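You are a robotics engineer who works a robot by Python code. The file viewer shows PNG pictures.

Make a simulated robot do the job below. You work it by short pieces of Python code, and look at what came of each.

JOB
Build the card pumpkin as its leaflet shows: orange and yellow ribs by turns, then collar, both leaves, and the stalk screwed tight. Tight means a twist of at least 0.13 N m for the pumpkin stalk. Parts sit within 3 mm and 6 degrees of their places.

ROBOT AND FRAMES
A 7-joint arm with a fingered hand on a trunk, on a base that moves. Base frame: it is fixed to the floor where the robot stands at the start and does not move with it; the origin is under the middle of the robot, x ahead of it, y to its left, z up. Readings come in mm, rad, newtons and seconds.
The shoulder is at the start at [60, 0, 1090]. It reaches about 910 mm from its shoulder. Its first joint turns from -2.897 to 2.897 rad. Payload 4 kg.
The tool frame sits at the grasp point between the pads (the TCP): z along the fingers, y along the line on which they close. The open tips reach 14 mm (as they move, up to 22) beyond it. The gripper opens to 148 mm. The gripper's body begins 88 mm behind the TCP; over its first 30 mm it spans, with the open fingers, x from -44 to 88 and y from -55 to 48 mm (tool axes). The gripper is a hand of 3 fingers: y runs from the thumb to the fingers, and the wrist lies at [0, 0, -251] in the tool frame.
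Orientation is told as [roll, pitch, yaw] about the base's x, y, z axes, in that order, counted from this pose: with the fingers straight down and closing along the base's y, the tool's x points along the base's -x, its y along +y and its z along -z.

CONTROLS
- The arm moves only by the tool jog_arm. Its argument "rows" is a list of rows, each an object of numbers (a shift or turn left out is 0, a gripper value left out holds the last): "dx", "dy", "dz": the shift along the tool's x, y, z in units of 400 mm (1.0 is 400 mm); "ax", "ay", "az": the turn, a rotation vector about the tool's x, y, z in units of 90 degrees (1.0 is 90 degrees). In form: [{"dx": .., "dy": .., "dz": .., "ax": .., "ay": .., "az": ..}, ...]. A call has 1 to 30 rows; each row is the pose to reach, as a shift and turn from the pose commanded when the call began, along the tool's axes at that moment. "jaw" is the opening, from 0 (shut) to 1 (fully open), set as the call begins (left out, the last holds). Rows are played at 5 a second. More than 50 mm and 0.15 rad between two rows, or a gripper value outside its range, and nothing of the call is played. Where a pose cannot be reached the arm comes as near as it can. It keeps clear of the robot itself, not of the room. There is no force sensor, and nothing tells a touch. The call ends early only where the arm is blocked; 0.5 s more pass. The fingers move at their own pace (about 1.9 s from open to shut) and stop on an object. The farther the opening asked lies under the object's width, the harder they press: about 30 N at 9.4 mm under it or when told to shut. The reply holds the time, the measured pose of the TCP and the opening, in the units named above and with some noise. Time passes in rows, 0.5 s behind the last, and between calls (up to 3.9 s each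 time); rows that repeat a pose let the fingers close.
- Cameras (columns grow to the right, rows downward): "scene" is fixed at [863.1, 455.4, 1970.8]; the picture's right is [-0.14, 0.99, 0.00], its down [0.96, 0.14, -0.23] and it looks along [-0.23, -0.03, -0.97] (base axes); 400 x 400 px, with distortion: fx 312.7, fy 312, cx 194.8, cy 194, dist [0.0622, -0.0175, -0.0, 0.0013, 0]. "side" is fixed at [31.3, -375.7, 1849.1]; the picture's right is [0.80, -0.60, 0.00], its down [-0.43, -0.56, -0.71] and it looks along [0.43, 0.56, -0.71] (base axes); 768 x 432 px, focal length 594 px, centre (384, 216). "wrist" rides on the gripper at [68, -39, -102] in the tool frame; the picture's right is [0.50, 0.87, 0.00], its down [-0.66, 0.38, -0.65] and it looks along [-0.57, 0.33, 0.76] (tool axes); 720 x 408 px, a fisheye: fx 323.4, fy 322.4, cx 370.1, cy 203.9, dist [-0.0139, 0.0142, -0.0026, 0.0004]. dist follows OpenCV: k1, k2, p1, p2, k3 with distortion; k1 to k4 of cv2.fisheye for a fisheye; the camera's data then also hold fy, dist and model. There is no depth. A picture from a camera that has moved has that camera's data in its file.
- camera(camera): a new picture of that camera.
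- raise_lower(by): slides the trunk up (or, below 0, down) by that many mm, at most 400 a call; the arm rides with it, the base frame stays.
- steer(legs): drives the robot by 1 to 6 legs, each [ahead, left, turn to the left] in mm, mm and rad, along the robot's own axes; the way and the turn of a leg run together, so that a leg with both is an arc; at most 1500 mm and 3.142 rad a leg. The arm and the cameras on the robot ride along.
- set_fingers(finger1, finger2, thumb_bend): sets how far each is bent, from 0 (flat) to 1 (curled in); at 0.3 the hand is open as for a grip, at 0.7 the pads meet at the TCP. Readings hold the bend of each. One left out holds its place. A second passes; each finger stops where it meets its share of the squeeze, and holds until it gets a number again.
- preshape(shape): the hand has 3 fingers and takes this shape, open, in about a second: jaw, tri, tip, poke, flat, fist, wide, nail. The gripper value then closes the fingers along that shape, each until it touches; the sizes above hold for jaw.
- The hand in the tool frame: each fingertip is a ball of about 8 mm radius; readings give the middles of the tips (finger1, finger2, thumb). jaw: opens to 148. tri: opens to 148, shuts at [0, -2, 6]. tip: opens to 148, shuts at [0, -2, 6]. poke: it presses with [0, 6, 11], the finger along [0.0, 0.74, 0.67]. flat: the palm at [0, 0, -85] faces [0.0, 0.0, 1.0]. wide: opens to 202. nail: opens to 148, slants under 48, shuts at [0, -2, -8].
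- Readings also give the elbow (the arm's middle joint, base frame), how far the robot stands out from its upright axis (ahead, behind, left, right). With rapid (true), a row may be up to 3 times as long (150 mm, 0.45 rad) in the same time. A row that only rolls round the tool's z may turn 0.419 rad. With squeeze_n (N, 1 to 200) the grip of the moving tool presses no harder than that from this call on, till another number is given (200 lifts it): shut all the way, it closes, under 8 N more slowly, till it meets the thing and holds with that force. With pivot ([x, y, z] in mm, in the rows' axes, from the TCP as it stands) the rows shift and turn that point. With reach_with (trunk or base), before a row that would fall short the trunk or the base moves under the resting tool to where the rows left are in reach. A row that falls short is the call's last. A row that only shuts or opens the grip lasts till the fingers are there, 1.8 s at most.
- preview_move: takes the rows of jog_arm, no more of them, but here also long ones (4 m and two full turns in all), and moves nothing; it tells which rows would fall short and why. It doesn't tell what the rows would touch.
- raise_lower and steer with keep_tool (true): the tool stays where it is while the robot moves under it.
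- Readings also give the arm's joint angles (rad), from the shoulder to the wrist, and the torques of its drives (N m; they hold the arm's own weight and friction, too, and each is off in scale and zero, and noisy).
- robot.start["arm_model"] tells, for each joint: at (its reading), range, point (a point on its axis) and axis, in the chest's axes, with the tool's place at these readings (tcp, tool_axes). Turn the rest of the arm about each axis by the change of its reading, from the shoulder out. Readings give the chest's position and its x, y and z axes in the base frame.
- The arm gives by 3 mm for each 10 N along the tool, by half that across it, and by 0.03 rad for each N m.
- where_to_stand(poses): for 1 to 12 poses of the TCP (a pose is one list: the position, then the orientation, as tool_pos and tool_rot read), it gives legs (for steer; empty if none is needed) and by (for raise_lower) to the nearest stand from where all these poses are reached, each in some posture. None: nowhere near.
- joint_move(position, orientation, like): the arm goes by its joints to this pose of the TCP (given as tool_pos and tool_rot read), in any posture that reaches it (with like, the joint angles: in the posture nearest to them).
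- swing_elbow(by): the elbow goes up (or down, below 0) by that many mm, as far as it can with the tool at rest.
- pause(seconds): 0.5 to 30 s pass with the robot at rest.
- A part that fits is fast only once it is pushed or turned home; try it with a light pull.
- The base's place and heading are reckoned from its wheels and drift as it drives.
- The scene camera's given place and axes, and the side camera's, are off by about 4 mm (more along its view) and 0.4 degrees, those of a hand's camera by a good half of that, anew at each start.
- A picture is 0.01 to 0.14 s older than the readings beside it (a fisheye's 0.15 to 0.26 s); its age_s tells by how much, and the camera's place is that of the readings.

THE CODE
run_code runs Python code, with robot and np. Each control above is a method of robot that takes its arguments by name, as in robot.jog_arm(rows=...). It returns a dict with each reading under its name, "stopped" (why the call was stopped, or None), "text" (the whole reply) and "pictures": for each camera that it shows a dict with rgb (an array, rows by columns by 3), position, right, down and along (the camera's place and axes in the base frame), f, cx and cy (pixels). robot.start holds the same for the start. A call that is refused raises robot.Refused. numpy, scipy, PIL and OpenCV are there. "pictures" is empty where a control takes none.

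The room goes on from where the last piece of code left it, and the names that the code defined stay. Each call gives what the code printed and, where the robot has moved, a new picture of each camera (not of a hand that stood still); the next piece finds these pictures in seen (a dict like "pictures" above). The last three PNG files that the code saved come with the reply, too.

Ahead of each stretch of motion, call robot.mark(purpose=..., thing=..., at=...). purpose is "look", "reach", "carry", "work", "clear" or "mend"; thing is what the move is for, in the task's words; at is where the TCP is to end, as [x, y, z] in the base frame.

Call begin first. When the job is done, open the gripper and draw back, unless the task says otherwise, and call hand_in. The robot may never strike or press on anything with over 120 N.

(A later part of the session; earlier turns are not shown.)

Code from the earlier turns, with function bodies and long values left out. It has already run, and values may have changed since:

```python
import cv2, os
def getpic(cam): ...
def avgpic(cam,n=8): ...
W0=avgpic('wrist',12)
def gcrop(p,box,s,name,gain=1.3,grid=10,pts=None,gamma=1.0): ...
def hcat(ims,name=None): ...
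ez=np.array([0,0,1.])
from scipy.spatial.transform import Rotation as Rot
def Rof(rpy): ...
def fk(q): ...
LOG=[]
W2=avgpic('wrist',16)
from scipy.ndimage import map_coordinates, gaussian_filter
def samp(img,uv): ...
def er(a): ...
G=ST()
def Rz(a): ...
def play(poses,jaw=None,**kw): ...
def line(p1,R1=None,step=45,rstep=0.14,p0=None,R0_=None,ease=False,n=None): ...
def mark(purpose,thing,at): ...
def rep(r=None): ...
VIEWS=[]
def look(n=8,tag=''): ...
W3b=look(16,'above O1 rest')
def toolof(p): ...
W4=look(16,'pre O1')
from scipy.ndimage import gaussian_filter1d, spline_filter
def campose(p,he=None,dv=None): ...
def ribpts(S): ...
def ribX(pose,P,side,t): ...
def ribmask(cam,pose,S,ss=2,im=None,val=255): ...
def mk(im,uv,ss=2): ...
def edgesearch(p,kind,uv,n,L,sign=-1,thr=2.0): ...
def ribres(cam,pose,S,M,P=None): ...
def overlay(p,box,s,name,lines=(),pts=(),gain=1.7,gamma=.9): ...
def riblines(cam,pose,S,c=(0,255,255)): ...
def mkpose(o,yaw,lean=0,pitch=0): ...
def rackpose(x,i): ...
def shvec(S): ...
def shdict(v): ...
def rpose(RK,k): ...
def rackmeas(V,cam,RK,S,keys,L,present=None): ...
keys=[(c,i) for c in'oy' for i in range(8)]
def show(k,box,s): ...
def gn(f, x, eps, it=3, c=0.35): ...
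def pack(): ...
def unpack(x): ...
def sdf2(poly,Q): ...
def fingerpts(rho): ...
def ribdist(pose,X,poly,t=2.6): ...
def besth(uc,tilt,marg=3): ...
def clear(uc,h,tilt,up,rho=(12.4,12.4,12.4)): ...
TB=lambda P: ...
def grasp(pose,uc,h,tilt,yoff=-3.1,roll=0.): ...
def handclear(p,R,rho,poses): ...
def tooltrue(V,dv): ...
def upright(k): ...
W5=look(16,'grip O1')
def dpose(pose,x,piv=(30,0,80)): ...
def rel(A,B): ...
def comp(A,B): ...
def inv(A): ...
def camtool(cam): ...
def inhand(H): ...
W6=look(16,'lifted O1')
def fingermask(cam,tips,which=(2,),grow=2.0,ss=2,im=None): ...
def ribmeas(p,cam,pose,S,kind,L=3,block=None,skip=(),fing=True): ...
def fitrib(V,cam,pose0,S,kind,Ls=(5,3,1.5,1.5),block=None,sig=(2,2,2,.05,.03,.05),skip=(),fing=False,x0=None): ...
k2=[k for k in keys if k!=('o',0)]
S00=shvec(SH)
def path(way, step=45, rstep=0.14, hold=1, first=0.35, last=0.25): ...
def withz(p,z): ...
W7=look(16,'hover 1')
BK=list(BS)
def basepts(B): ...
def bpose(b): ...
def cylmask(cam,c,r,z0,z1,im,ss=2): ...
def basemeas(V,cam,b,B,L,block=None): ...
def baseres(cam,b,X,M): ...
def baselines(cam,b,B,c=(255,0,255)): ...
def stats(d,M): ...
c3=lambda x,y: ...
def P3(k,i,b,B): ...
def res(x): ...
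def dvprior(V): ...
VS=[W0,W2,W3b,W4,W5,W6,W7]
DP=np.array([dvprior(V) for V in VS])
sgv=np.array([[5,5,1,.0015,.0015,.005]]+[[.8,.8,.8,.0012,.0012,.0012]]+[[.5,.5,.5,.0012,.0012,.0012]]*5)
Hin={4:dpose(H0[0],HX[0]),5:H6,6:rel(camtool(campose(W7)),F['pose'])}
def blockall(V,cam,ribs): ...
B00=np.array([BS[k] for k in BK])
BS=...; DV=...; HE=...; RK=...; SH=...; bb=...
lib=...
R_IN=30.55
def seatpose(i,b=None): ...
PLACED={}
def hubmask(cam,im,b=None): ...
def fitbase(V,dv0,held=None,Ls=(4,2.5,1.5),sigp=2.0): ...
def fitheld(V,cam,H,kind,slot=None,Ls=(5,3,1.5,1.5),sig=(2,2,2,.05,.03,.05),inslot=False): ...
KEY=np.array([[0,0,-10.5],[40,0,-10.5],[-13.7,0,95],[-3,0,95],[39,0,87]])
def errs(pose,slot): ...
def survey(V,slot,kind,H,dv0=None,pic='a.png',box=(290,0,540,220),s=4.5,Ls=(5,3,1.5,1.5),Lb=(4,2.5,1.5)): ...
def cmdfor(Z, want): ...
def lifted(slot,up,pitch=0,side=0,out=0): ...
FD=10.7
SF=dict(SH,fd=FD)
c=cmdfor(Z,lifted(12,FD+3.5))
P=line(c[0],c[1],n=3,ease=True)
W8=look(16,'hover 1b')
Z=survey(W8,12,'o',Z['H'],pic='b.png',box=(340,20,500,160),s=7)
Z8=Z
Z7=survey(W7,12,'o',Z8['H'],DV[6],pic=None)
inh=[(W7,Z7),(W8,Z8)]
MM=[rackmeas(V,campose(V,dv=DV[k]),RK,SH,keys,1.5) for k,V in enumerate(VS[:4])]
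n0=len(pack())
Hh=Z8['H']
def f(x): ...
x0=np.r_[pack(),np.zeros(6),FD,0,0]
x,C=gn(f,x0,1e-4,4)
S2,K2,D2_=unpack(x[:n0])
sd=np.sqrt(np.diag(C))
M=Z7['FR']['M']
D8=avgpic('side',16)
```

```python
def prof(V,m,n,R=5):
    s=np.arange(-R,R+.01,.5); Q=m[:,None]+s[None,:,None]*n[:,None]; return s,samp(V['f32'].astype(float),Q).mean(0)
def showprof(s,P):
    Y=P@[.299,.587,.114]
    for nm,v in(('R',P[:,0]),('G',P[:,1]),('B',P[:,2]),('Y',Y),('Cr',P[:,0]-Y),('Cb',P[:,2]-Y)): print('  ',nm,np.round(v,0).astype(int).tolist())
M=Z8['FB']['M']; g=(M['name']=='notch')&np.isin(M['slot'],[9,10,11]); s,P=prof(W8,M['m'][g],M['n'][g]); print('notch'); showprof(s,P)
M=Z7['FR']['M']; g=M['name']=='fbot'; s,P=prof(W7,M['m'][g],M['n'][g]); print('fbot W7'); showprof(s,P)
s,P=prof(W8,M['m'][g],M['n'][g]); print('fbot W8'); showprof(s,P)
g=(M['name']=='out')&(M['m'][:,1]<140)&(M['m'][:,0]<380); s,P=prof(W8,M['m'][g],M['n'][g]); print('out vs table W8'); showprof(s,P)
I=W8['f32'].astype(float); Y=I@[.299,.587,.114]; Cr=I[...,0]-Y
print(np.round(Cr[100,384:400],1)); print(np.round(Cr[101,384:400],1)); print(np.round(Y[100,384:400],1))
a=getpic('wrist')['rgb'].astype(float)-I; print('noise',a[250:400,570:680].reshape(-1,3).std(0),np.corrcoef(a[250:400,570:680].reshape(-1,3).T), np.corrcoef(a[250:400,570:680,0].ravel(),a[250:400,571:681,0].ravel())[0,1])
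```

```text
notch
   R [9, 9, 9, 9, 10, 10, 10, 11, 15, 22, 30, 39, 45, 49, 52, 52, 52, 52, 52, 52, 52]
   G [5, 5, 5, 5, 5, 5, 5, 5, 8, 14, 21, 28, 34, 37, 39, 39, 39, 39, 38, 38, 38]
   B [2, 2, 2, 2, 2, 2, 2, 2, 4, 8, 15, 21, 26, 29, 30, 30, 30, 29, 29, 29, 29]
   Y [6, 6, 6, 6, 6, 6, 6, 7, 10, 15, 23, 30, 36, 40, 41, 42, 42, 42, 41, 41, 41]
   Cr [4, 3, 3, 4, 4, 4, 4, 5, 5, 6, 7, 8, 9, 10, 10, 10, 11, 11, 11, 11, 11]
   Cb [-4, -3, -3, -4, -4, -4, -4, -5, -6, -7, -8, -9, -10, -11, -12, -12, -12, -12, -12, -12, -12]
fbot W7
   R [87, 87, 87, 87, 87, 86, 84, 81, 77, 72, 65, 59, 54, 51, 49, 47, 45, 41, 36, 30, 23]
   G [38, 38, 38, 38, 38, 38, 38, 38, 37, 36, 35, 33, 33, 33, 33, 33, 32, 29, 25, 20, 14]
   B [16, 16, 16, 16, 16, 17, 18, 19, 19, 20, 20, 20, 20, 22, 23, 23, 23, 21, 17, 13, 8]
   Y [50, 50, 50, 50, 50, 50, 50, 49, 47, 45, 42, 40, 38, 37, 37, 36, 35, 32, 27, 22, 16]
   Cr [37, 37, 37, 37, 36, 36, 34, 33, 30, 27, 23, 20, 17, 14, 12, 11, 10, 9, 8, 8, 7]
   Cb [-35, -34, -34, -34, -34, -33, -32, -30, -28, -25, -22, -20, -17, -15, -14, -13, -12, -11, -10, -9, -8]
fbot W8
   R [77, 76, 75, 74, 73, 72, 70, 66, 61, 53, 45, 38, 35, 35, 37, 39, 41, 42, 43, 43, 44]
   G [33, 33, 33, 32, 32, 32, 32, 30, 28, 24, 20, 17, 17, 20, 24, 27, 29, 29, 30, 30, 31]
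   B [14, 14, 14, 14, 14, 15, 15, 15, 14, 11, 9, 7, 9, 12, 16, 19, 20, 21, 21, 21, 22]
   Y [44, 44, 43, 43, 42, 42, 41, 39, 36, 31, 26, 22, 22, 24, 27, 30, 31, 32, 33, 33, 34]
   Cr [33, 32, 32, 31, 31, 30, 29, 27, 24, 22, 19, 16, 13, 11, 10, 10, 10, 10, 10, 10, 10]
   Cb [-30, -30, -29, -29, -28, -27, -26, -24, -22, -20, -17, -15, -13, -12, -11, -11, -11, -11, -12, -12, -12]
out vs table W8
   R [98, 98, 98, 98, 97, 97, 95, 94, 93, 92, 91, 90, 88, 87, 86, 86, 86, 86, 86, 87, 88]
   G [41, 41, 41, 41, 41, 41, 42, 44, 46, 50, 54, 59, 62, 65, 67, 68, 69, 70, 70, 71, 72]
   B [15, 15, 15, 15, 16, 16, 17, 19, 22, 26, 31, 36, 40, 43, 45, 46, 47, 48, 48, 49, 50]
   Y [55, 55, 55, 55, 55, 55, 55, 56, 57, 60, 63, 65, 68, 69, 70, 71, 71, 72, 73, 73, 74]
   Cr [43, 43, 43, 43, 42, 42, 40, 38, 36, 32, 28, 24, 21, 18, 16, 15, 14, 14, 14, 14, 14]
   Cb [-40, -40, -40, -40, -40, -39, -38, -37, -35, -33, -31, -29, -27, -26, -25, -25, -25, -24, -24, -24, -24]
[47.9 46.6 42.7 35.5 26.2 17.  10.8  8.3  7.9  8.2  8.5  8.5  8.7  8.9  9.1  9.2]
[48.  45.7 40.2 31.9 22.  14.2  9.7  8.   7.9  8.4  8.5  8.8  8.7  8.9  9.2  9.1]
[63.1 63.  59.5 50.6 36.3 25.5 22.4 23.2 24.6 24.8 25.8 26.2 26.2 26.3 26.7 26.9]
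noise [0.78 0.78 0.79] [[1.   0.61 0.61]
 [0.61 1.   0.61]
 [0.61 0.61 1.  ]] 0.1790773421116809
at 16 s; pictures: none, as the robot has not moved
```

```python
lib=r'''
def feat(p,kind):
    k='F'+kind
    if k not in p:
        I=p['f32'].astype(float); Y=I@[.299,.587,.114]
        J=I+(gaussian_filter(Y,1.1)-Y)[...,None]; R,Gc,B=J[...,0],J[...,1],J[...,2]
        if kind=='o': F=R-1.33*Gc
        elif kind=='y': F=Gc-1.38*B
        elif kind=='l': F=Y
        elif kind=='g': F=Gc-0.78*R
        elif kind=='f': F=cv2.dilate((B>0.86*R).astype(np.uint8),np.ones((3,3),np.uint8)).astype(float)
        p[k]=F; p[k+'s']=spline_filter(F,3)
    return p[k]
'''
open('lib10.py','w').write(lib); exec(lib)
for V in [W0,W2]+VIEWS:
    for k in [k for k in V if k.startswith('F')]: del V[k]
VS=[W0,W2,W3b,W4,W5,W6,W7,W8]; DV=np.vstack([DV[:7],Z8['FB']['dv']]); DP=np.array([dvprior(V) for V in VS]); sgv=np.array([[5,5,1,.0015,.0015,.005]]+[[.8,.8,.8,.0015,.0015,.0015]]+[[.5,.5,.5,.0015,.0015,.0015]]*6)
hid={4:0,5:1,6:2,7:2}; Hs=[Hin[4],Hin[5],Z7['H']]; eb=np.zeros(3)
for L in(2.5,2,1.5):
    MM=[];MB=[];MH={}
    for k,V in enumerate(VS):
        cam=campose(V,dv=DV[k]); kk=keys if k<4 else k2; m=rackmeas(V,cam,RK,SH,kk,L); ribs=[(rpose(RK,q),SH) for q in kk]
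        if k>=4:
            po=comp(camtool(cam),Hs[hid[k]]); own=ribmask(cam,po,SF); ribs.append((po,SF))
            for q,M in m.items():
                g=(mk(own,M['m']+5*M['n'])==0)&(mk(own,M['m']-3*M['n'])==0); m[q]={a:b[g] for a,b in M.items()}
            if k<6:
                B=fingermask(cam,V['r']['fingertips'])
                for i in range(1,8): ribmask(cam,rpose(RK,('o',i)),SH,im=B)
                B=np.where(cv2.resize(feat(V,'f'),None,fx=2,fy=2)>.5,fingermask(cam,V['r']['fingertips']),B).astype(np.uint8)
                MH[k]=ribmeas(V,cam,po,SH if k==4 else SF,'o',L,B,fing=False)
            else: MH[k]=fitheld(V,cam,Hs[2],'o',12,(L,))['M']
        MM.append(m); MB.append(basemeas(V,cam,bb,dict(BS,w=4) if k==1 else BS,L,blockall(V,cam,ribs)) if k in(1,6,7) else None)
    n0=len(pack()); nb=len(BK)
    def f(x):
        S,K,D=unpack(x[:n0]); he=x[n0:n0+6]; b=x[n0+6:n0+10]; B=dict(zip(BK,x[n0+10:n0+10+nb])); y=x[n0+10+nb:]; hx=y[:18].reshape(3,6); fd=y[18]; eb=y[19:22]
        X=basepts(B)[0]; Xf=basepts(dict(B,w=y[22],hw=y[23]))[0]; P=ribpts(S)[0]; Pf=ribpts(dict(S,fd=fd))[0]; o=[]; ps={k:rpose(K,k) for k in keys}
        for k,V in enumerate(VS):
            cam=campose(V,he,D[k])
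            for kk in MM[k]:
                if len(MM[k][kk]['i']): o.append((ribres(cam,ps[kk],S,MM[k][kk],P)+eb[0 if k>1 else 1])*(.6 if k>1 else .3))
            if MB[k] is not None: o.append(baseres(cam,b,Xf if k==1 else X,MB[k]))
            if k>=4: o.append(ribres(cam,comp(camtool(cam),dpose(Hs[hid[k]],hx[hid[k]])),S,MH[k],P if k==4 else Pf)+eb[2])
        sj=np.array([.3,.15,.03,.002]); e=rel(mkpose(np.r_[K['o']['o'],K['z']],K['o']['a']),comp(camtool(campose(W5,he,D[4])),dpose(Hs[0],hx[0])))
        return np.concatenate(o),np.r_[(x[:22]-S00)/np.r_[1,2,2,2,.01,[3]*17],(K['o']['j']/sj).ravel(),(K['y']['j']/sj).ravel(),((D-DP)/sgv).ravel(),np.diff(S['ro'],3)/2.5,np.diff(S['ri'],3)/4,he/[1.5,1.5,2,.003,.003,.003],(x[n0+10:n0+10+nb]-B00)/3,(hx/[3,3,3,.05,.05,.05]).ravel(),(fd-10.5)/1.5,eb/.15,(y[22:24]-3.5),e[0]/[.5,.4,.4]]
    x,C=gn(f,np.r_[pack(),HE,bb,[BS[k] for k in BK],np.zeros(18),FD,eb,3.9,3.2],1e-4,2); d=f(x)[0]; print(len(d),np.median(np.abs(d)))
    SH,RK,DV=unpack(x[:n0]); SH['fd']=0.; HE=x[n0:n0+6]; bb=x[n0+6:n0+10]; BS=dict(zip(BK,x[n0+10:n0+10+nb])); y=x[n0+10+nb:]; Hs=[dpose(Hs[i],y[6*i:6*i+6]) for i in range(3)]; FD=y[18]; eb=y[19:22]; SF=dict(SH,fd=FD)
sd=np.sqrt(np.diag(C)); print('HE',HE*[1,1,1,1e3,1e3,1e3],sd[n0:n0+6]*[1,1,1,1e3,1e3,1e3]); print('base',bb,np.degrees(bb[3])); print({k:round(float(v),2) for k,v in BS.items()})
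print(SH,RK['z'],'FD',FD,sd[n0+10+nb+18],'eb',eb); print((DV-DP)*[1,1,1,1e3,1e3,1e3])
for k in range(4,8):
    cam=campose(VS[k],dv=DV[k]); po=comp(camtool(cam),Hs[hid[k]]); print(inhand(Hs[hid[k]]),stats(ribres(cam,po,SH if k==4 else SF,MH[k])+eb[2],MH[k]))
print(errs(po,12).T)
Z=survey(W8,12,'o',Hs[2],DV[7],pic=None); Z7=survey(W7,12,'o',Hs[2],DV[6],pic=None)
```

```text
8672 0.09360589404804619
8656 0.09316943054878404
8640 0.09317158124600805
HE [ 0.31 -1.64 -2.36  0.95 -2.44 -2.75] [0.62 1.16 1.4  0.74 1.53 1.75]
base [869.92 279.34 822.54   0.13] 7.719945693215974
{'Rd': 79.22, 'ri': 30.01, 'ro': 71.24, 'w': 2.58, 'H': 105.36, 'Rh': 27.63, 'hi': 15.99, 'hw': 2.82, 'ph': 29.46, 'pr': 2.5}
{'t': np.float64(2.5907965482639126), 'ut': np.float64(-13.66875764619678), 'htt': np.float64(105.97013044584159), 'fw': np.float64(40.36517259980996), 'fd': 0.0, 'ro': array([61.8 , 61.62, 61.41, 60.97, 60.75, 60.9 , 60.51, 59.32, 57.87, 56.11]), 'ri': array([36.17, 35.5 , 34.5 , 33.35, 33.23, 33.88, 33.71])} 816.6575575232445 FD 12.100477947477119 0.4362916288584052 eb [-0.23 -0.03  0.04]
[[-4.35  1.53 -0.45 -0.1   0.3  -0.79]
 [ 0.54  0.07 -0.64  0.91  0.76  1.3 ]
 [ 0.26  0.06 -0.76  1.68  0.74 -0.85]
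 [ 0.24 -0.45  1.59  0.35  0.31 -0.95]
 [-0.06  0.   -0.31 -0.09 -0.66 -1.54]
 [-0.66  0.18 -1.3  -2.92  0.86 -0.1 ]
 [-0.01 -0.18  1.54  1.02  2.02  0.37]
 [ 0.06  0.35 -0.39 -3.68 -1.44  1.94]]
pinch (u,n,h) [39.09 -0.75 87.83]  rot(deg) [ 1.37 -0.08 -0.13] {'fbot': (34, -0.06, 0.22), 'fin': (7, 0.08, 0.15), 'fout': (6, 0.02, 0.06), 'in': (58, -0.05, 0.1), 'out': (43, 0.03, 0.2), 'step': (7, -0.14, 0.05), 'tip': (8, 0.11, 0.07), 'ttop': (10, -0.03, 0.06)}
pinch (u,n,h) [39.59 -1.7  85.74]  rot(deg) [-0.1  -0.57  0.81] {'fbot': (34, 0.07, 0.1), 'fin': (9, 0.03, 0.24), 'fout': (6, 0.07, 0.12), 'in': (49, 0.04, 0.29), 'out': (49, -0.01, 0.14), 'tbot': (10, 0.08, 0.07), 'tip': (1, 0.11, 0.0)}
pinch (u,n,h) [39.21 -1.86 86.06]  rot(deg) [-0.49 -1.22  1.36] {'fbot': (20, 0.03, 0.09), 'fout': (6, -0.07, 0.08), 'in': (55, 0.08, 0.11), 'out': (56, 0.05, 0.14), 'step': (8, -0.03, 0.06), 'tbot': (10, -0.13, 0.18), 'tip': (8, -0.42, 0.15), 'ttop': (10, 0.13, 0.21)}
pinch (u,n,h) [39.21 -1.86 86.06]  rot(deg) [-0.49 -1.22  1.36] {'fbot': (32, -0.16, 0.1), 'fout': (6, -0.04, 0.09), 'in': (61, -0.09, 0.18), 'out': (56, 0.03, 0.16), 'step': (8, 0.1, 0.07), 'tbot': (10, -0.03, 0.16), 'tip': (8, 0.11, 0.21), 'ttop': (10, -0.28, 0.25)}
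[[ 0.74  0.74  0.49  0.49  0.51]
 [ 0.7   0.52  0.4   0.35  0.19]
 [12.21 12.31 12.18 12.2  12.3 ]]
base n 371 med 0.09 dv [ 0.74  0.97 -0.35 -3.74 -1.29  2.04] | rib n 191 med 0.12 pinch (u,n,h) [39.24 -1.85 86.06]  rot(deg) [-0.47 -1.08  1.36]
 tool-cmd [-1.7   2.49  0.53]   off seat at footin,footout,tip,root,pinch: side [0.64 0.47 0.39 0.35 0.2 ] out [0.49 0.48] up [12.29 12.29 12.28]
base n 381 med 0.08 dv [-0.1  -0.95  1.27  1.21  1.93  0.33] | rib n 173 med 0.08 pinch (u,n,h) [39.31 -1.77 85.84]  rot(deg) [-0.53 -1.28  1.38]
 tool-cmd [-1.94  2.89  1.92]   off seat at footin,footout,tip,root,pinch: side [3.73 2.78 3.62 3.37 2.4 ] out [-2.7  -5.43] up [26.58 27.62 26.19]
at 16 s; pictures: none, as the robot has not moved
```

```python
R_IN=30.45; KEY[:2,2]=-FD; BS['w']=2.7
Z=survey(W8,12,'o',Hs[2],DV[7],pic=None)
c=cmdfor(Z,lifted(12,FD+1.0)); print(c[0]-G.p,1e3*Rot.from_matrix(c[1]@G.R.T).as_rotvec())
r=play([c,c]); rep()
W9=look(16,'hover 1c'); Z=survey(W9,12,'o',Z['H'],pic='b.png',box=(340,20,500,160),s=6)
```

```text
base n 371 med 0.09 dv [ 0.74  0.97 -0.35 -3.74 -1.29  2.04] | rib n 191 med 0.12 pinch (u,n,h) [39.24 -1.85 86.06]  rot(deg) [-0.47 -1.08  1.36]
 tool-cmd [-1.7   2.49  0.53]   off seat at footin,footout,tip,root,pinch: side [0.64 0.47 0.39 0.35 0.2 ] out [0.59 0.58] up [12.29 12.29 12.28]
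[-0.25  0.56  0.81] [-0.31  2.83  4.18]
t 16.0 stop None pos [881.1 208.2 927.9] err [-0.1   0.44  0.95] rot err(mrad) [ 0.46 -2.46  0.06] w 0.7 bend [0.71, 0.71, 0.7] 
  tips [[4.1, 4.8, 4.2], [-4.7, 5.5, 4.9], [-0.5, -6.9, 5.6]] q [-0.194, 1.0, -0.559, 1.216, 0.555, 1.079, -0.433] tq [-0.37, -13.08, -2.82, -4.76, -0.03, 0.02, 0.03] trunk 5.0
base n 376 med 0.09 dv [ 0.46 -2.31 -0.68  0.74  0.04 -7.73] | rib n 160 med 0.10 pinch (u,n,h) [39.24 -1.79 85.95]  rot(deg) [-0.6  -1.23  1.5 ]
 tool-cmd [-1.35  0.65 -0.83]   off seat at footin,footout,tip,root,pinch: side [0.93 0.61 0.46 0.37 0.08] out [1.76 1.86] up [11.89 11.85 11.9 ]
at 16 s; pictures: scene, wrist, side, b.png
```

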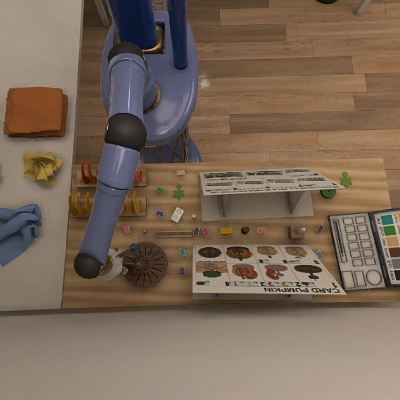

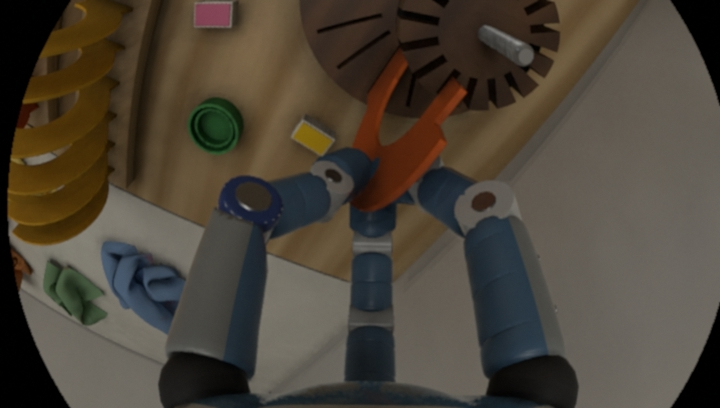

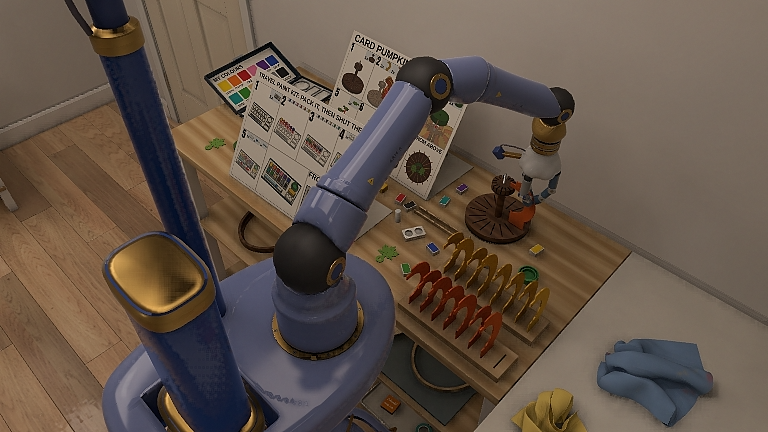

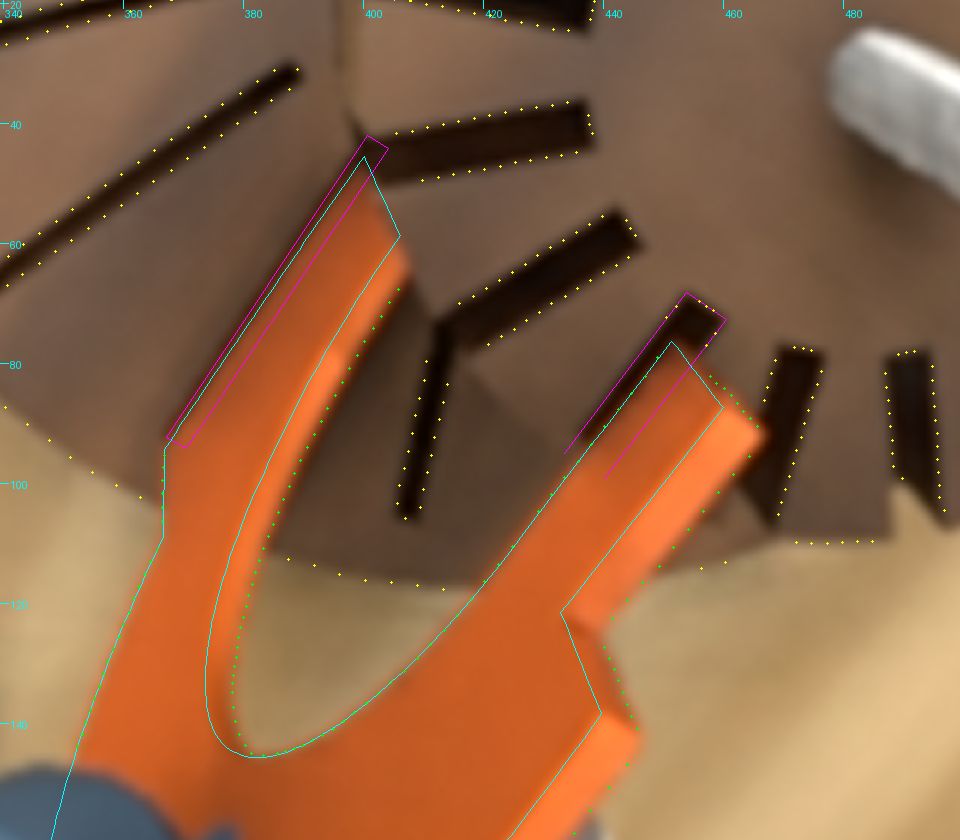

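```python
def settle(s=0.5):
    r=robot.pause(seconds=s); G.last=r; LOG.append({k:v for k,v in r.items() if k!='pictures'}); return r
settle(); rep()
W10=look(16,'hover 1d'); Z=survey(W10,12,'o',Z['H'],pic='b.png',box=(340,20,500,160),s=6)
```

```text
t 16.5 stop None pos [881.2 208.1 927.8] err [0.   0.34 0.85] rot err(mrad) [-1.67 -1.8   3.09] w 0.7 bend [0.71, 0.71, 0.7] 
  tips [[4.1, 4.8, 4.2], [-4.7, 5.5, 4.9], [-0.5, -6.9, 5.6]] q [-0.194, 1.0, -0.559, 1.216, 0.555, 1.079, -0.433] tq [-0.23, -13.03, -2.59, -4.79, 0.1, 0.04, 0.03] trunk 5.0
base n 383 med 0.08 dv [-1.13 -1.71  0.09  0.85 -0.08  0.85] | rib n 194 med 0.10 pinch (u,n,h) [39.28 -1.77 85.9 ]  rot(deg) [-0.57 -1.17  1.45]
 tool-cmd [-2.35  1.57 -0.18]   off seat at footin,footout,tip,root,pinch: side [-0.43 -0.37 -0.94 -0.93 -0.82] out [0.56 0.79] up [12.63 12.55 12.66]
at 17 s; pictures: scene, wrist, side, b.png
```

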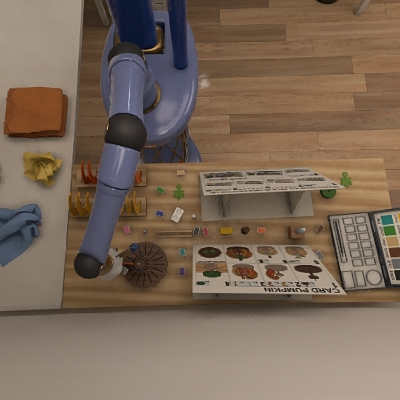

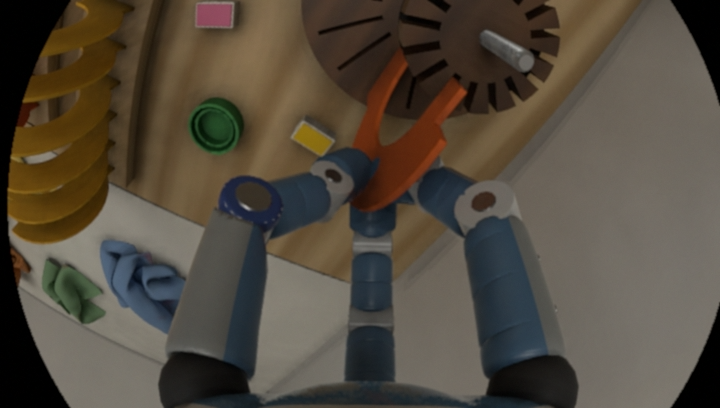

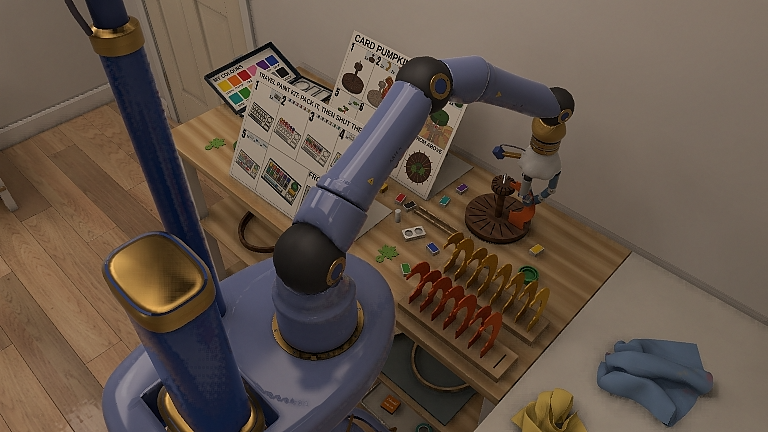

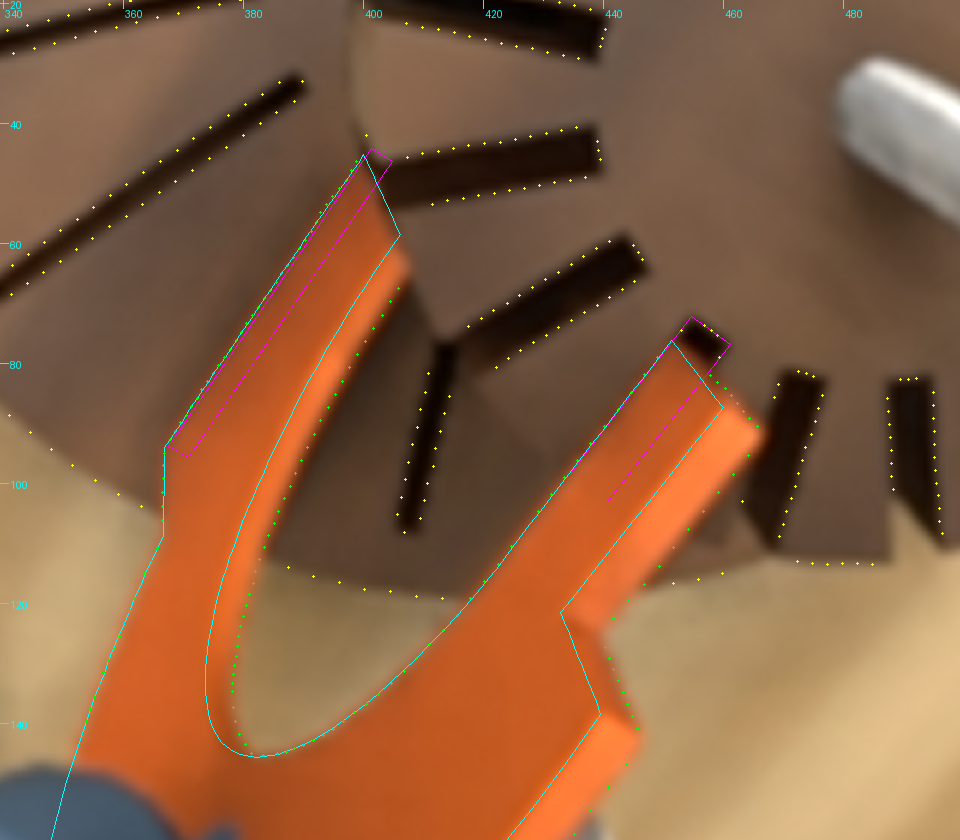

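```python
settle(); rep()
W11=look(12,'hover 1e'); Z=survey(W11,12,'o',Z['H'],pic=None)
print([ (l['time_s'],l['chest position'],l['robot x, y, heading']) for l in LOG[-6:]])
```

```text
t 17.0 stop None pos [881.2 208.1 927.7] err [0.   0.34 0.75] rot err(mrad) [-1.67 -1.8   3.09] w 0.7 bend [0.71, 0.71, 0.7] 
  tips [[4.1, 4.8, 4.2], [-4.7, 5.5, 4.9], [-0.5, -6.9, 5.6]] q [-0.194, 1.0, -0.559, 1.216, 0.555, 1.079, -0.433] tq [-0.12, -13.12, -2.74, -4.99, 0.06, 0.0, 0.01] trunk 5.0
base n 380 med 0.08 dv [-1.13 -1.71  0.07  0.83 -0.03  0.85] | rib n 194 med 0.10 pinch (u,n,h) [39.27 -1.77 85.92]  rot(deg) [-0.58 -1.17  1.48]
 tool-cmd [-2.36  1.57 -0.2 ]   off seat at footin,footout,tip,root,pinch: side [-0.42 -0.38 -0.93 -0.92 -0.83] out [0.57 0.79] up [12.6  12.51 12.62]
[(10.6, [241.5, 170.4, 1149.6], [237.2, 171.1, 0.148]), (14.5, [241.7, 170.4, 1149.7], [237.2, 171.1, 0.148]), (15.5, [241.5, 170.4, 1149.7], [237.2, 171.0, 0.148]), (16.0, [241.5, 170.5, 1149.7], [237.2, 171.1, 0.148]), (16.5, [241.6, 170.4, 1149.7], [237.2, 171.1, 0.148]), (17.0, [241.5, 170.5, 1149.7], [237.2, 171.1, 0.148])]
at 17 s; pictures: scene, wrist, side
```

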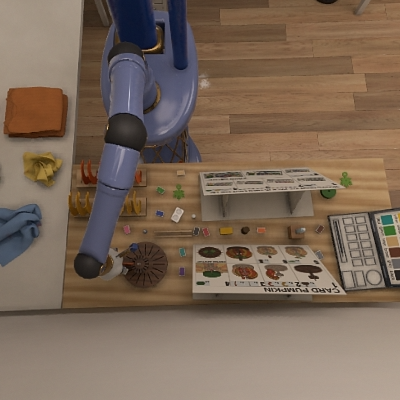

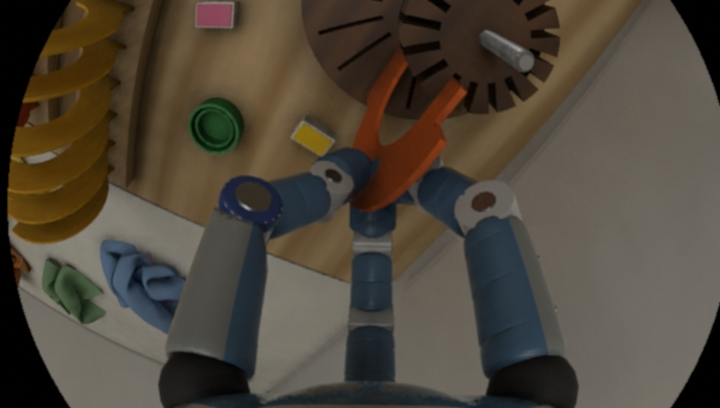

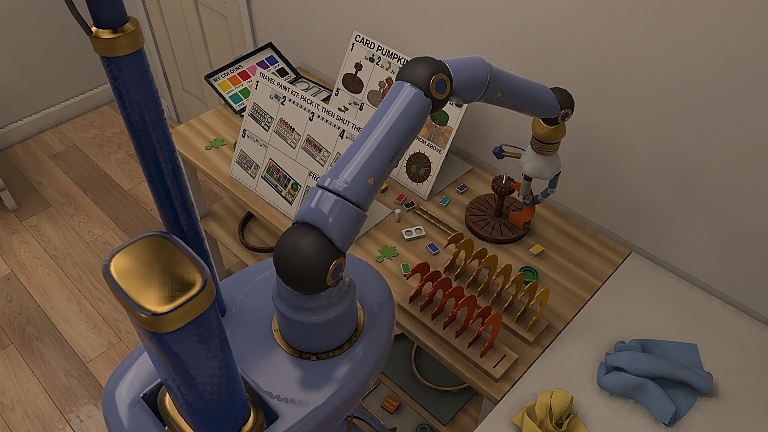

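```python
def trim(Z,want,hold=3):
    c=cmdfor(Z,want); print('trim',c[0]-G.p,1e3*Rot.from_matrix(c[1]@G.R.T).as_rotvec()); r=play([c]*(1+hold)); return r
trim(Z,lifted(12,FD+0.9)); rep()
W12=look(12,'hover 1f'); Z=survey(W12,12,'o',Z['H'],pic='b.png',box=(340,20,500,160),s=6)
```

```text
trim [0.74 0.89 0.48] [-2.68  4.3  -1.18]
t 17.9 stop None pos [881.7 208.7 928.6] err [-0.24  0.05  1.17] rot err(mrad) [-1.41  2.63  3.48] w 0.7 bend [0.71, 0.71, 0.7] 
  tips [[4.1, 4.8, 4.2], [-4.7, 5.5, 4.9], [-0.5, -6.9, 5.6]] q [-0.19, 1.007, -0.559, 1.197, 0.552, 1.096, -0.426] tq [-0.01, -12.95, -2.7, -4.77, 0.07, 0.02, 0.04] trunk 5.0
base n 381 med 0.08 dv [-0.2  -2.26 -0.72  0.85 -0.72  1.75] | rib n 193 med 0.10 pinch (u,n,h) [39.25 -1.8  85.96]  rot(deg) [-0.56 -1.16  1.45]
 tool-cmd [-2.71  0.8  -0.56]   off seat at footin,footout,tip,root,pinch: side [-0.92 -0.84 -0.51 -0.49 -0.44] out [0.56 0.76] up [12.66 12.59 12.68]
at 18 s; pictures: scene, wrist, side, b.png
```

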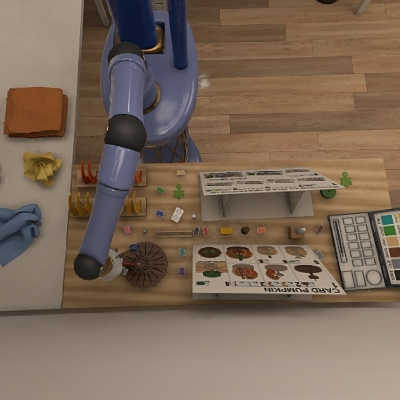

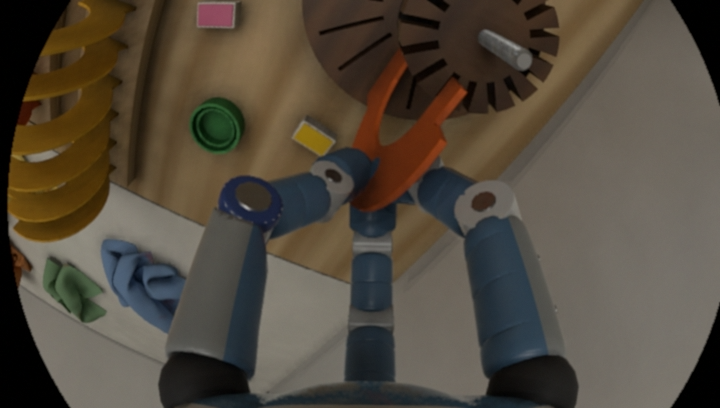

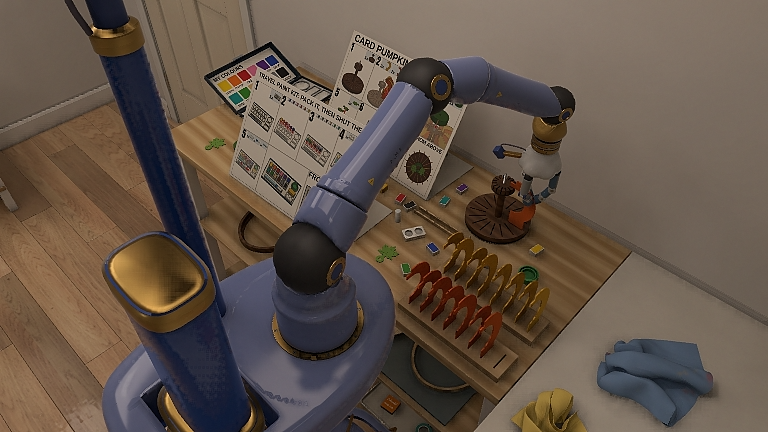

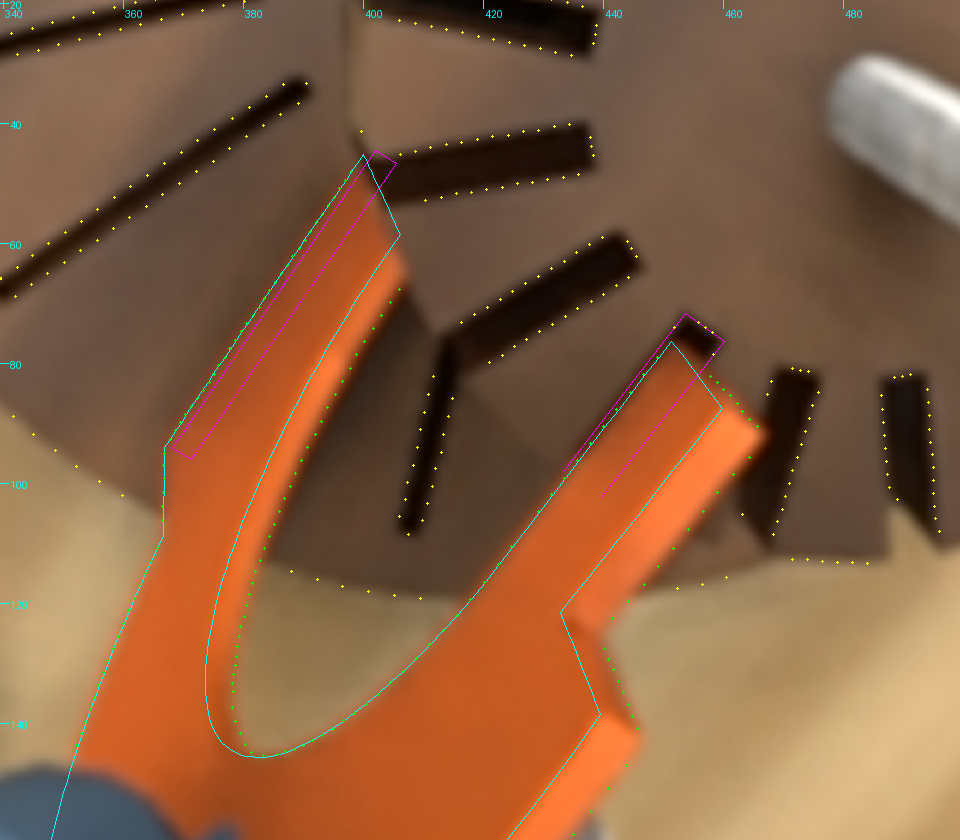

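```python
Zs=[]
import io,contextlib
def quiet(f,*a,**k):
    with contextlib.redirect_stdout(io.StringIO()): return f(*a,**k)
Hc=Z['H']
prev=None
for V in (W7,W8,W9,W10,W12):
    Zk=quiet(survey,V,12,'o',Hc,DV[6] if V is W7 else None,pic=None); p,R,_,_=fk(np.array(V['r']['joint angles'])); Rb=Rz(0.148); Tq=(Rb@p+np.array([241.5,170.4,1149.7]),Rb@R)
    def d(T): return np.r_[T[0]-V['cmd'][0],1e3*Rot.from_matrix(T[1]@V['cmd'][1].T).as_rotvec()]
    print(V['tag'],V['r']['joint angles'],'\n   fk-cmd',d(Tq),'\n   vision-cmd',d(Zk['T']),'\n   read-cmd',d((np.array(V['r']['tool_pos']),Rof(V['r']['tool_rot']))),'\n   camdata-cmd',d(toolof(V)))
print(LOG[-1]['text'])
```

```text
hover 1 [-0.223, 0.993, -0.586, 1.199, 0.541, 1.1, -0.377] 
   fk-cmd [ 1.73 -0.33 -0.6  -4.67 -0.84 -3.7 ] 
   vision-cmd [-1.94  2.89  1.92 -4.29  4.35 -3.25] 
   read-cmd [ 0.03  0.47 -0.52 -4.95 -0.69 -0.4 ] 
   camdata-cmd [ 0.12  1.44  0.18 -4.01 -1.05 -4.06]
hover 1b [-0.192, 1.004, -0.559, 1.211, 0.557, 1.08, -0.426] 
   fk-cmd [ 1.46  0.01 -0.14 -2.17  0.62 -1.51] 
   vision-cmd [-1.7   2.49  0.53 -5.56  3.62 -1.27] 
   read-cmd [ 0.25  1.   -0.04 -1.83  0.06 -1.76] 
   camdata-cmd [-0.88 -0.4  -0.1  -0.27  1.48 -3.86]
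hover 1c [-0.194, 1.0, -0.559, 1.216, 0.555, 1.079, -0.433] 
   fk-cmd [ 0.8  -0.26 -0.03 -2.51 -2.17  2.02] 
   vision-cmd [-1.35  0.65 -0.83 -1.64  0.93 -6.77] 
   read-cmd [-0.1   0.44  0.95  0.46 -2.46  0.06] 
   camdata-cmd [ 0.49  1.06 -0.8  -0.82 -2.54  0.39]
hover 1d [-0.194, 1.0, -0.559, 1.216, 0.555, 1.079, -0.433] 
   fk-cmd [ 0.8  -0.26 -0.03 -2.51 -2.17  2.02] 
   vision-cmd [-2.35  1.57 -0.18 -1.69  1.26  2.11] 
   read-cmd [ 0.    0.34  0.85 -1.67 -1.8   3.09] 
   camdata-cmd [ 0.55  0.96 -0.92 -0.99 -2.07  0.68]
hover 1f [-0.19, 1.007, -0.559, 1.197, 0.552, 1.096, -0.426] 
   fk-cmd [ 1.28 -0.93  0.57  0.01  0.35  2.44] 
   vision-cmd [-2.71  0.8  -0.56 -0.49  5.32  3.51] 
   read-cmd [-0.24  0.05  1.17 -1.41  2.63  3.48] 
   camdata-cmd [-0.86  0.68 -0.54  0.22  2.62  1.18]
time_s: 17.9
tool_pos: [881.7, 208.7, 928.6]
tool_rot: [-0.011, 0.021, -1.409]
width: 0.7
shape: jaw
bend: [0.71, 0.71, 0.7]
fingertips: [[4.1, 4.8, 4.2], [-4.7, 5.5, 4.9], [-0.5, -6.9, 5.6]]
joint angles: [-0.19, 1.007, -0.559, 1.197, 0.552, 1.096, -0.426]
joint torques: [-0.01, -12.95, -2.7, -4.77, 0.07, 0.02, 0.04]
elbow: [589.5, 260.4, 1302.9]
joints allow a turn about the tool's z of: [3.665, -3.316]
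trunk travel left (down, up): [-585.0, 5.0]
robot x, y, heading: [237.2, 171.1, 0.148]
stands out: [694.0, 336.0, 335.0, 312.0]
chest position: [241.6, 170.4, 1149.7]
chest axes: [[0.989, 0.1476, -0.0002], [-0.1476, 0.989, -0.0001], [0.0002, 0.0001, 1.0]]
at 18 s; pictures: none, as the robot has not moved
```

```python
mark('work','orange rib 1',G.p-13*ez)
p0=G.p.copy(); r=play([(p0-2*ez,G.R)]+[(p0-4*ez,G.R)]*4); rep()
W13=look(12,'down 4'); Z=survey(W13,12,'o',Z['H'],pic='b.png',box=(340,20,500,160),s=6)
```

```text
t 19.0 stop None pos [881.3 208.6 922.7] err [-0.64 -0.05 -0.73] rot err(mrad) [-0.1   0.82  3.43] w 0.7 bend [0.71, 0.71, 0.7] 
  tips [[4.1, 4.8, 4.2], [-4.7, 5.5, 4.9], [-0.5, -6.9, 5.6]] q [-0.188, 1.014, -0.555, 1.197, 0.553, 1.089, -0.426] tq [-0.32, -13.3, -2.84, -4.95, 0.13, 0.03, 0.05] trunk 5.0
base n 375 med 0.10 dv [ 1.26 -1.48 -0.1  -0.22 -0.14  1.18] | rib n 150 med 0.10 pinch (u,n,h) [39.26 -1.77 85.94]  rot(deg) [-0.72 -1.1   1.59]
 tool-cmd [-2.1   0.88 -0.46]   off seat at footin,footout,tip,root,pinch: side [ 0.02 -0.02  0.21  0.2   0.14] out [0.42 0.76] up [8.84 8.71 8.88]
at 19 s; pictures: scene, wrist, side, b.png
```

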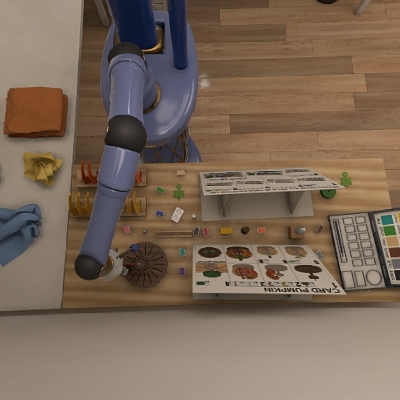

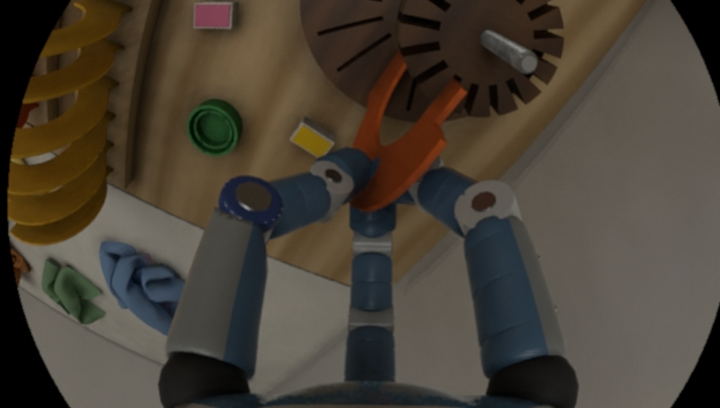

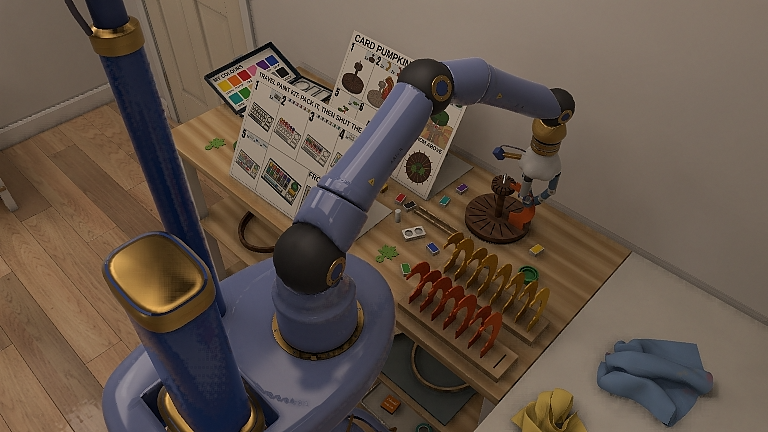

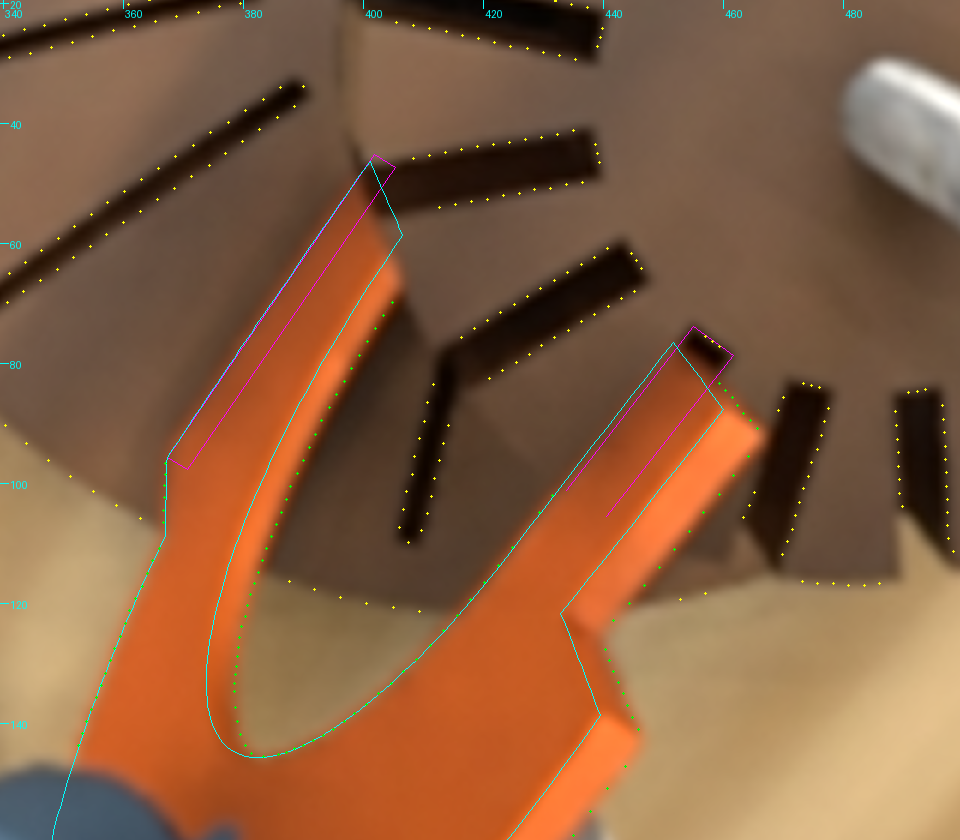

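```python
p0=G.p.copy()+np.array([0,0.4,0]); r=play([(p0-4*ez,G.R),(p0-8*ez,G.R)]+[(p0-10.5*ez,G.R)]*4); rep()
W14=look(12,'home'); Z=survey(W14,12,'o',Z['H'],pic='b.png',box=(340,20,520,220),s=5)
```

```text
t 20.3 stop None pos [881.2 209.4 913.2] err [-0.74  0.35  0.27] rot err(mrad) [-1.25  1.65  3.46] w 0.7 bend [0.71, 0.71, 0.7] 
  tips [[4.1, 4.8, 4.2], [-4.7, 5.5, 4.9], [-0.5, -6.9, 5.6]] q [-0.187, 1.03, -0.548, 1.197, 0.557, 1.073, -0.426] tq [-0.31, -13.12, -2.73, -4.7, 0.16, 0.01, 0.04] trunk 5.0
base n 373 med 0.08 dv [ 0.98 -1.85 -1.43  0.69 -0.19  0.77] | rib n 129 med 0.12 pinch (u,n,h) [39.4  -1.63 85.74]  rot(deg) [-0.67 -1.24  1.45]
 tool-cmd [-1.97  1.91  0.  ]   off seat at footin,footout,tip,root,pinch: side [-0.    0.07  0.24  0.26  0.32] out [-0.86 -0.8 ] up [-1.1  -1.12 -1.09]
at 20 s; pictures: scene, wrist, side, b.png
```

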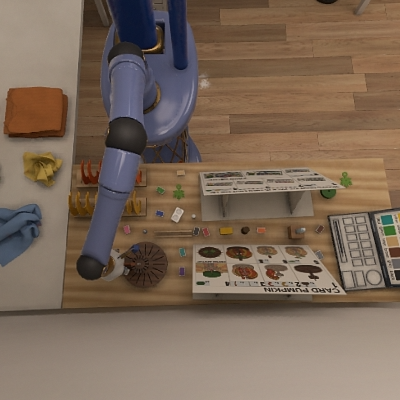

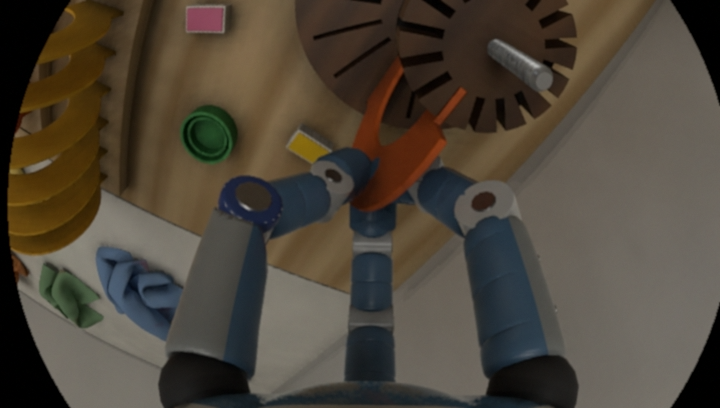

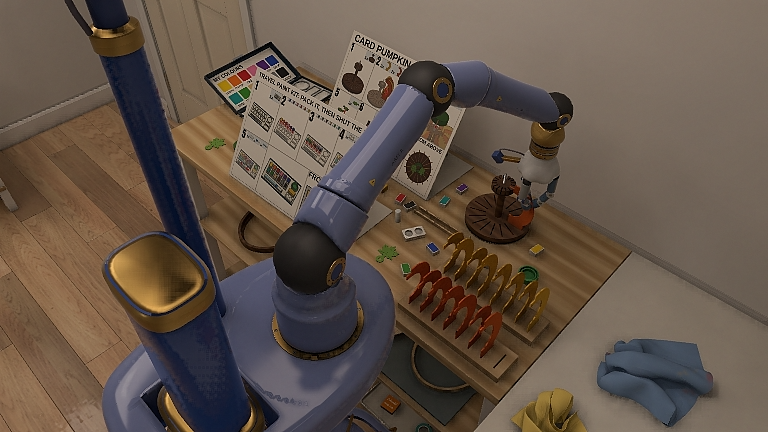

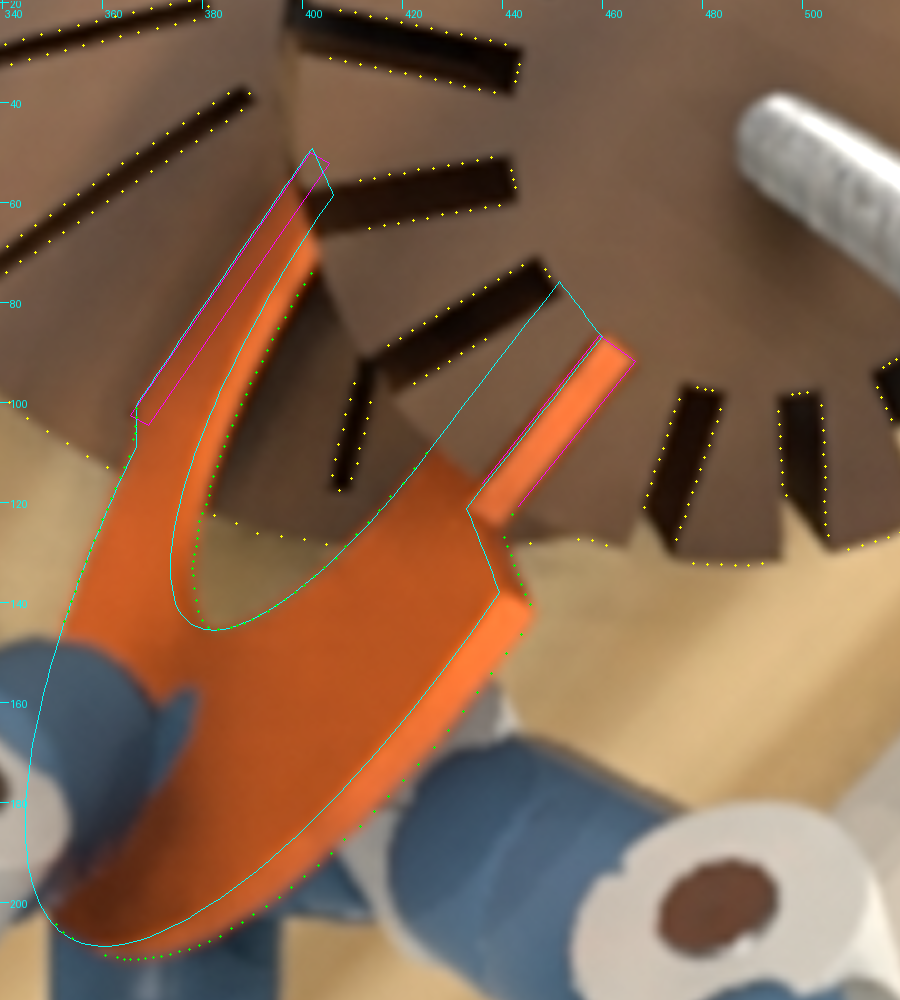

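```python
p0=G.p.copy(); r=play([(p0-2.5*ez,G.R)]*4); rep()
W15=look(12,'home+'); Z=survey(W15,12,'o',Z['H'],pic='b.png',box=(340,20,520,220),s=5)
```

```text
t 21.2 stop None pos [882.4 209.7 912. ] err [0.46 0.65 1.57] rot err(mrad) [-1.09  0.66  3.43] w 0.7 bend [0.71, 0.71, 0.71] 
  tips [[4.1, 4.8, 4.2], [-4.7, 5.5, 4.9], [-0.5, -6.9, 5.6]] q [-0.185, 1.031, -0.546, 1.196, 0.557, 1.072, -0.428] tq [-0.24, -11.54, -2.28, -3.93, 0.12, -0.07, 0.04] trunk 5.0
base n 368 med 0.09 dv [ 1.31 -2.89 -0.97  2.31 -1.1  -0.55] | rib n 132 med 0.13 pinch (u,n,h) [39.37 -1.66 85.44]  rot(deg) [-0.58 -0.67  1.31]
 tool-cmd [-1.75  0.97  2.11]   off seat at footin,footout,tip,root,pinch: side [-0.02  0.15  0.26  0.31  0.46] out [-0.84  0.29] up [-0.8  -1.22 -0.66]
at 21 s; pictures: scene, wrist, side, b.png
```

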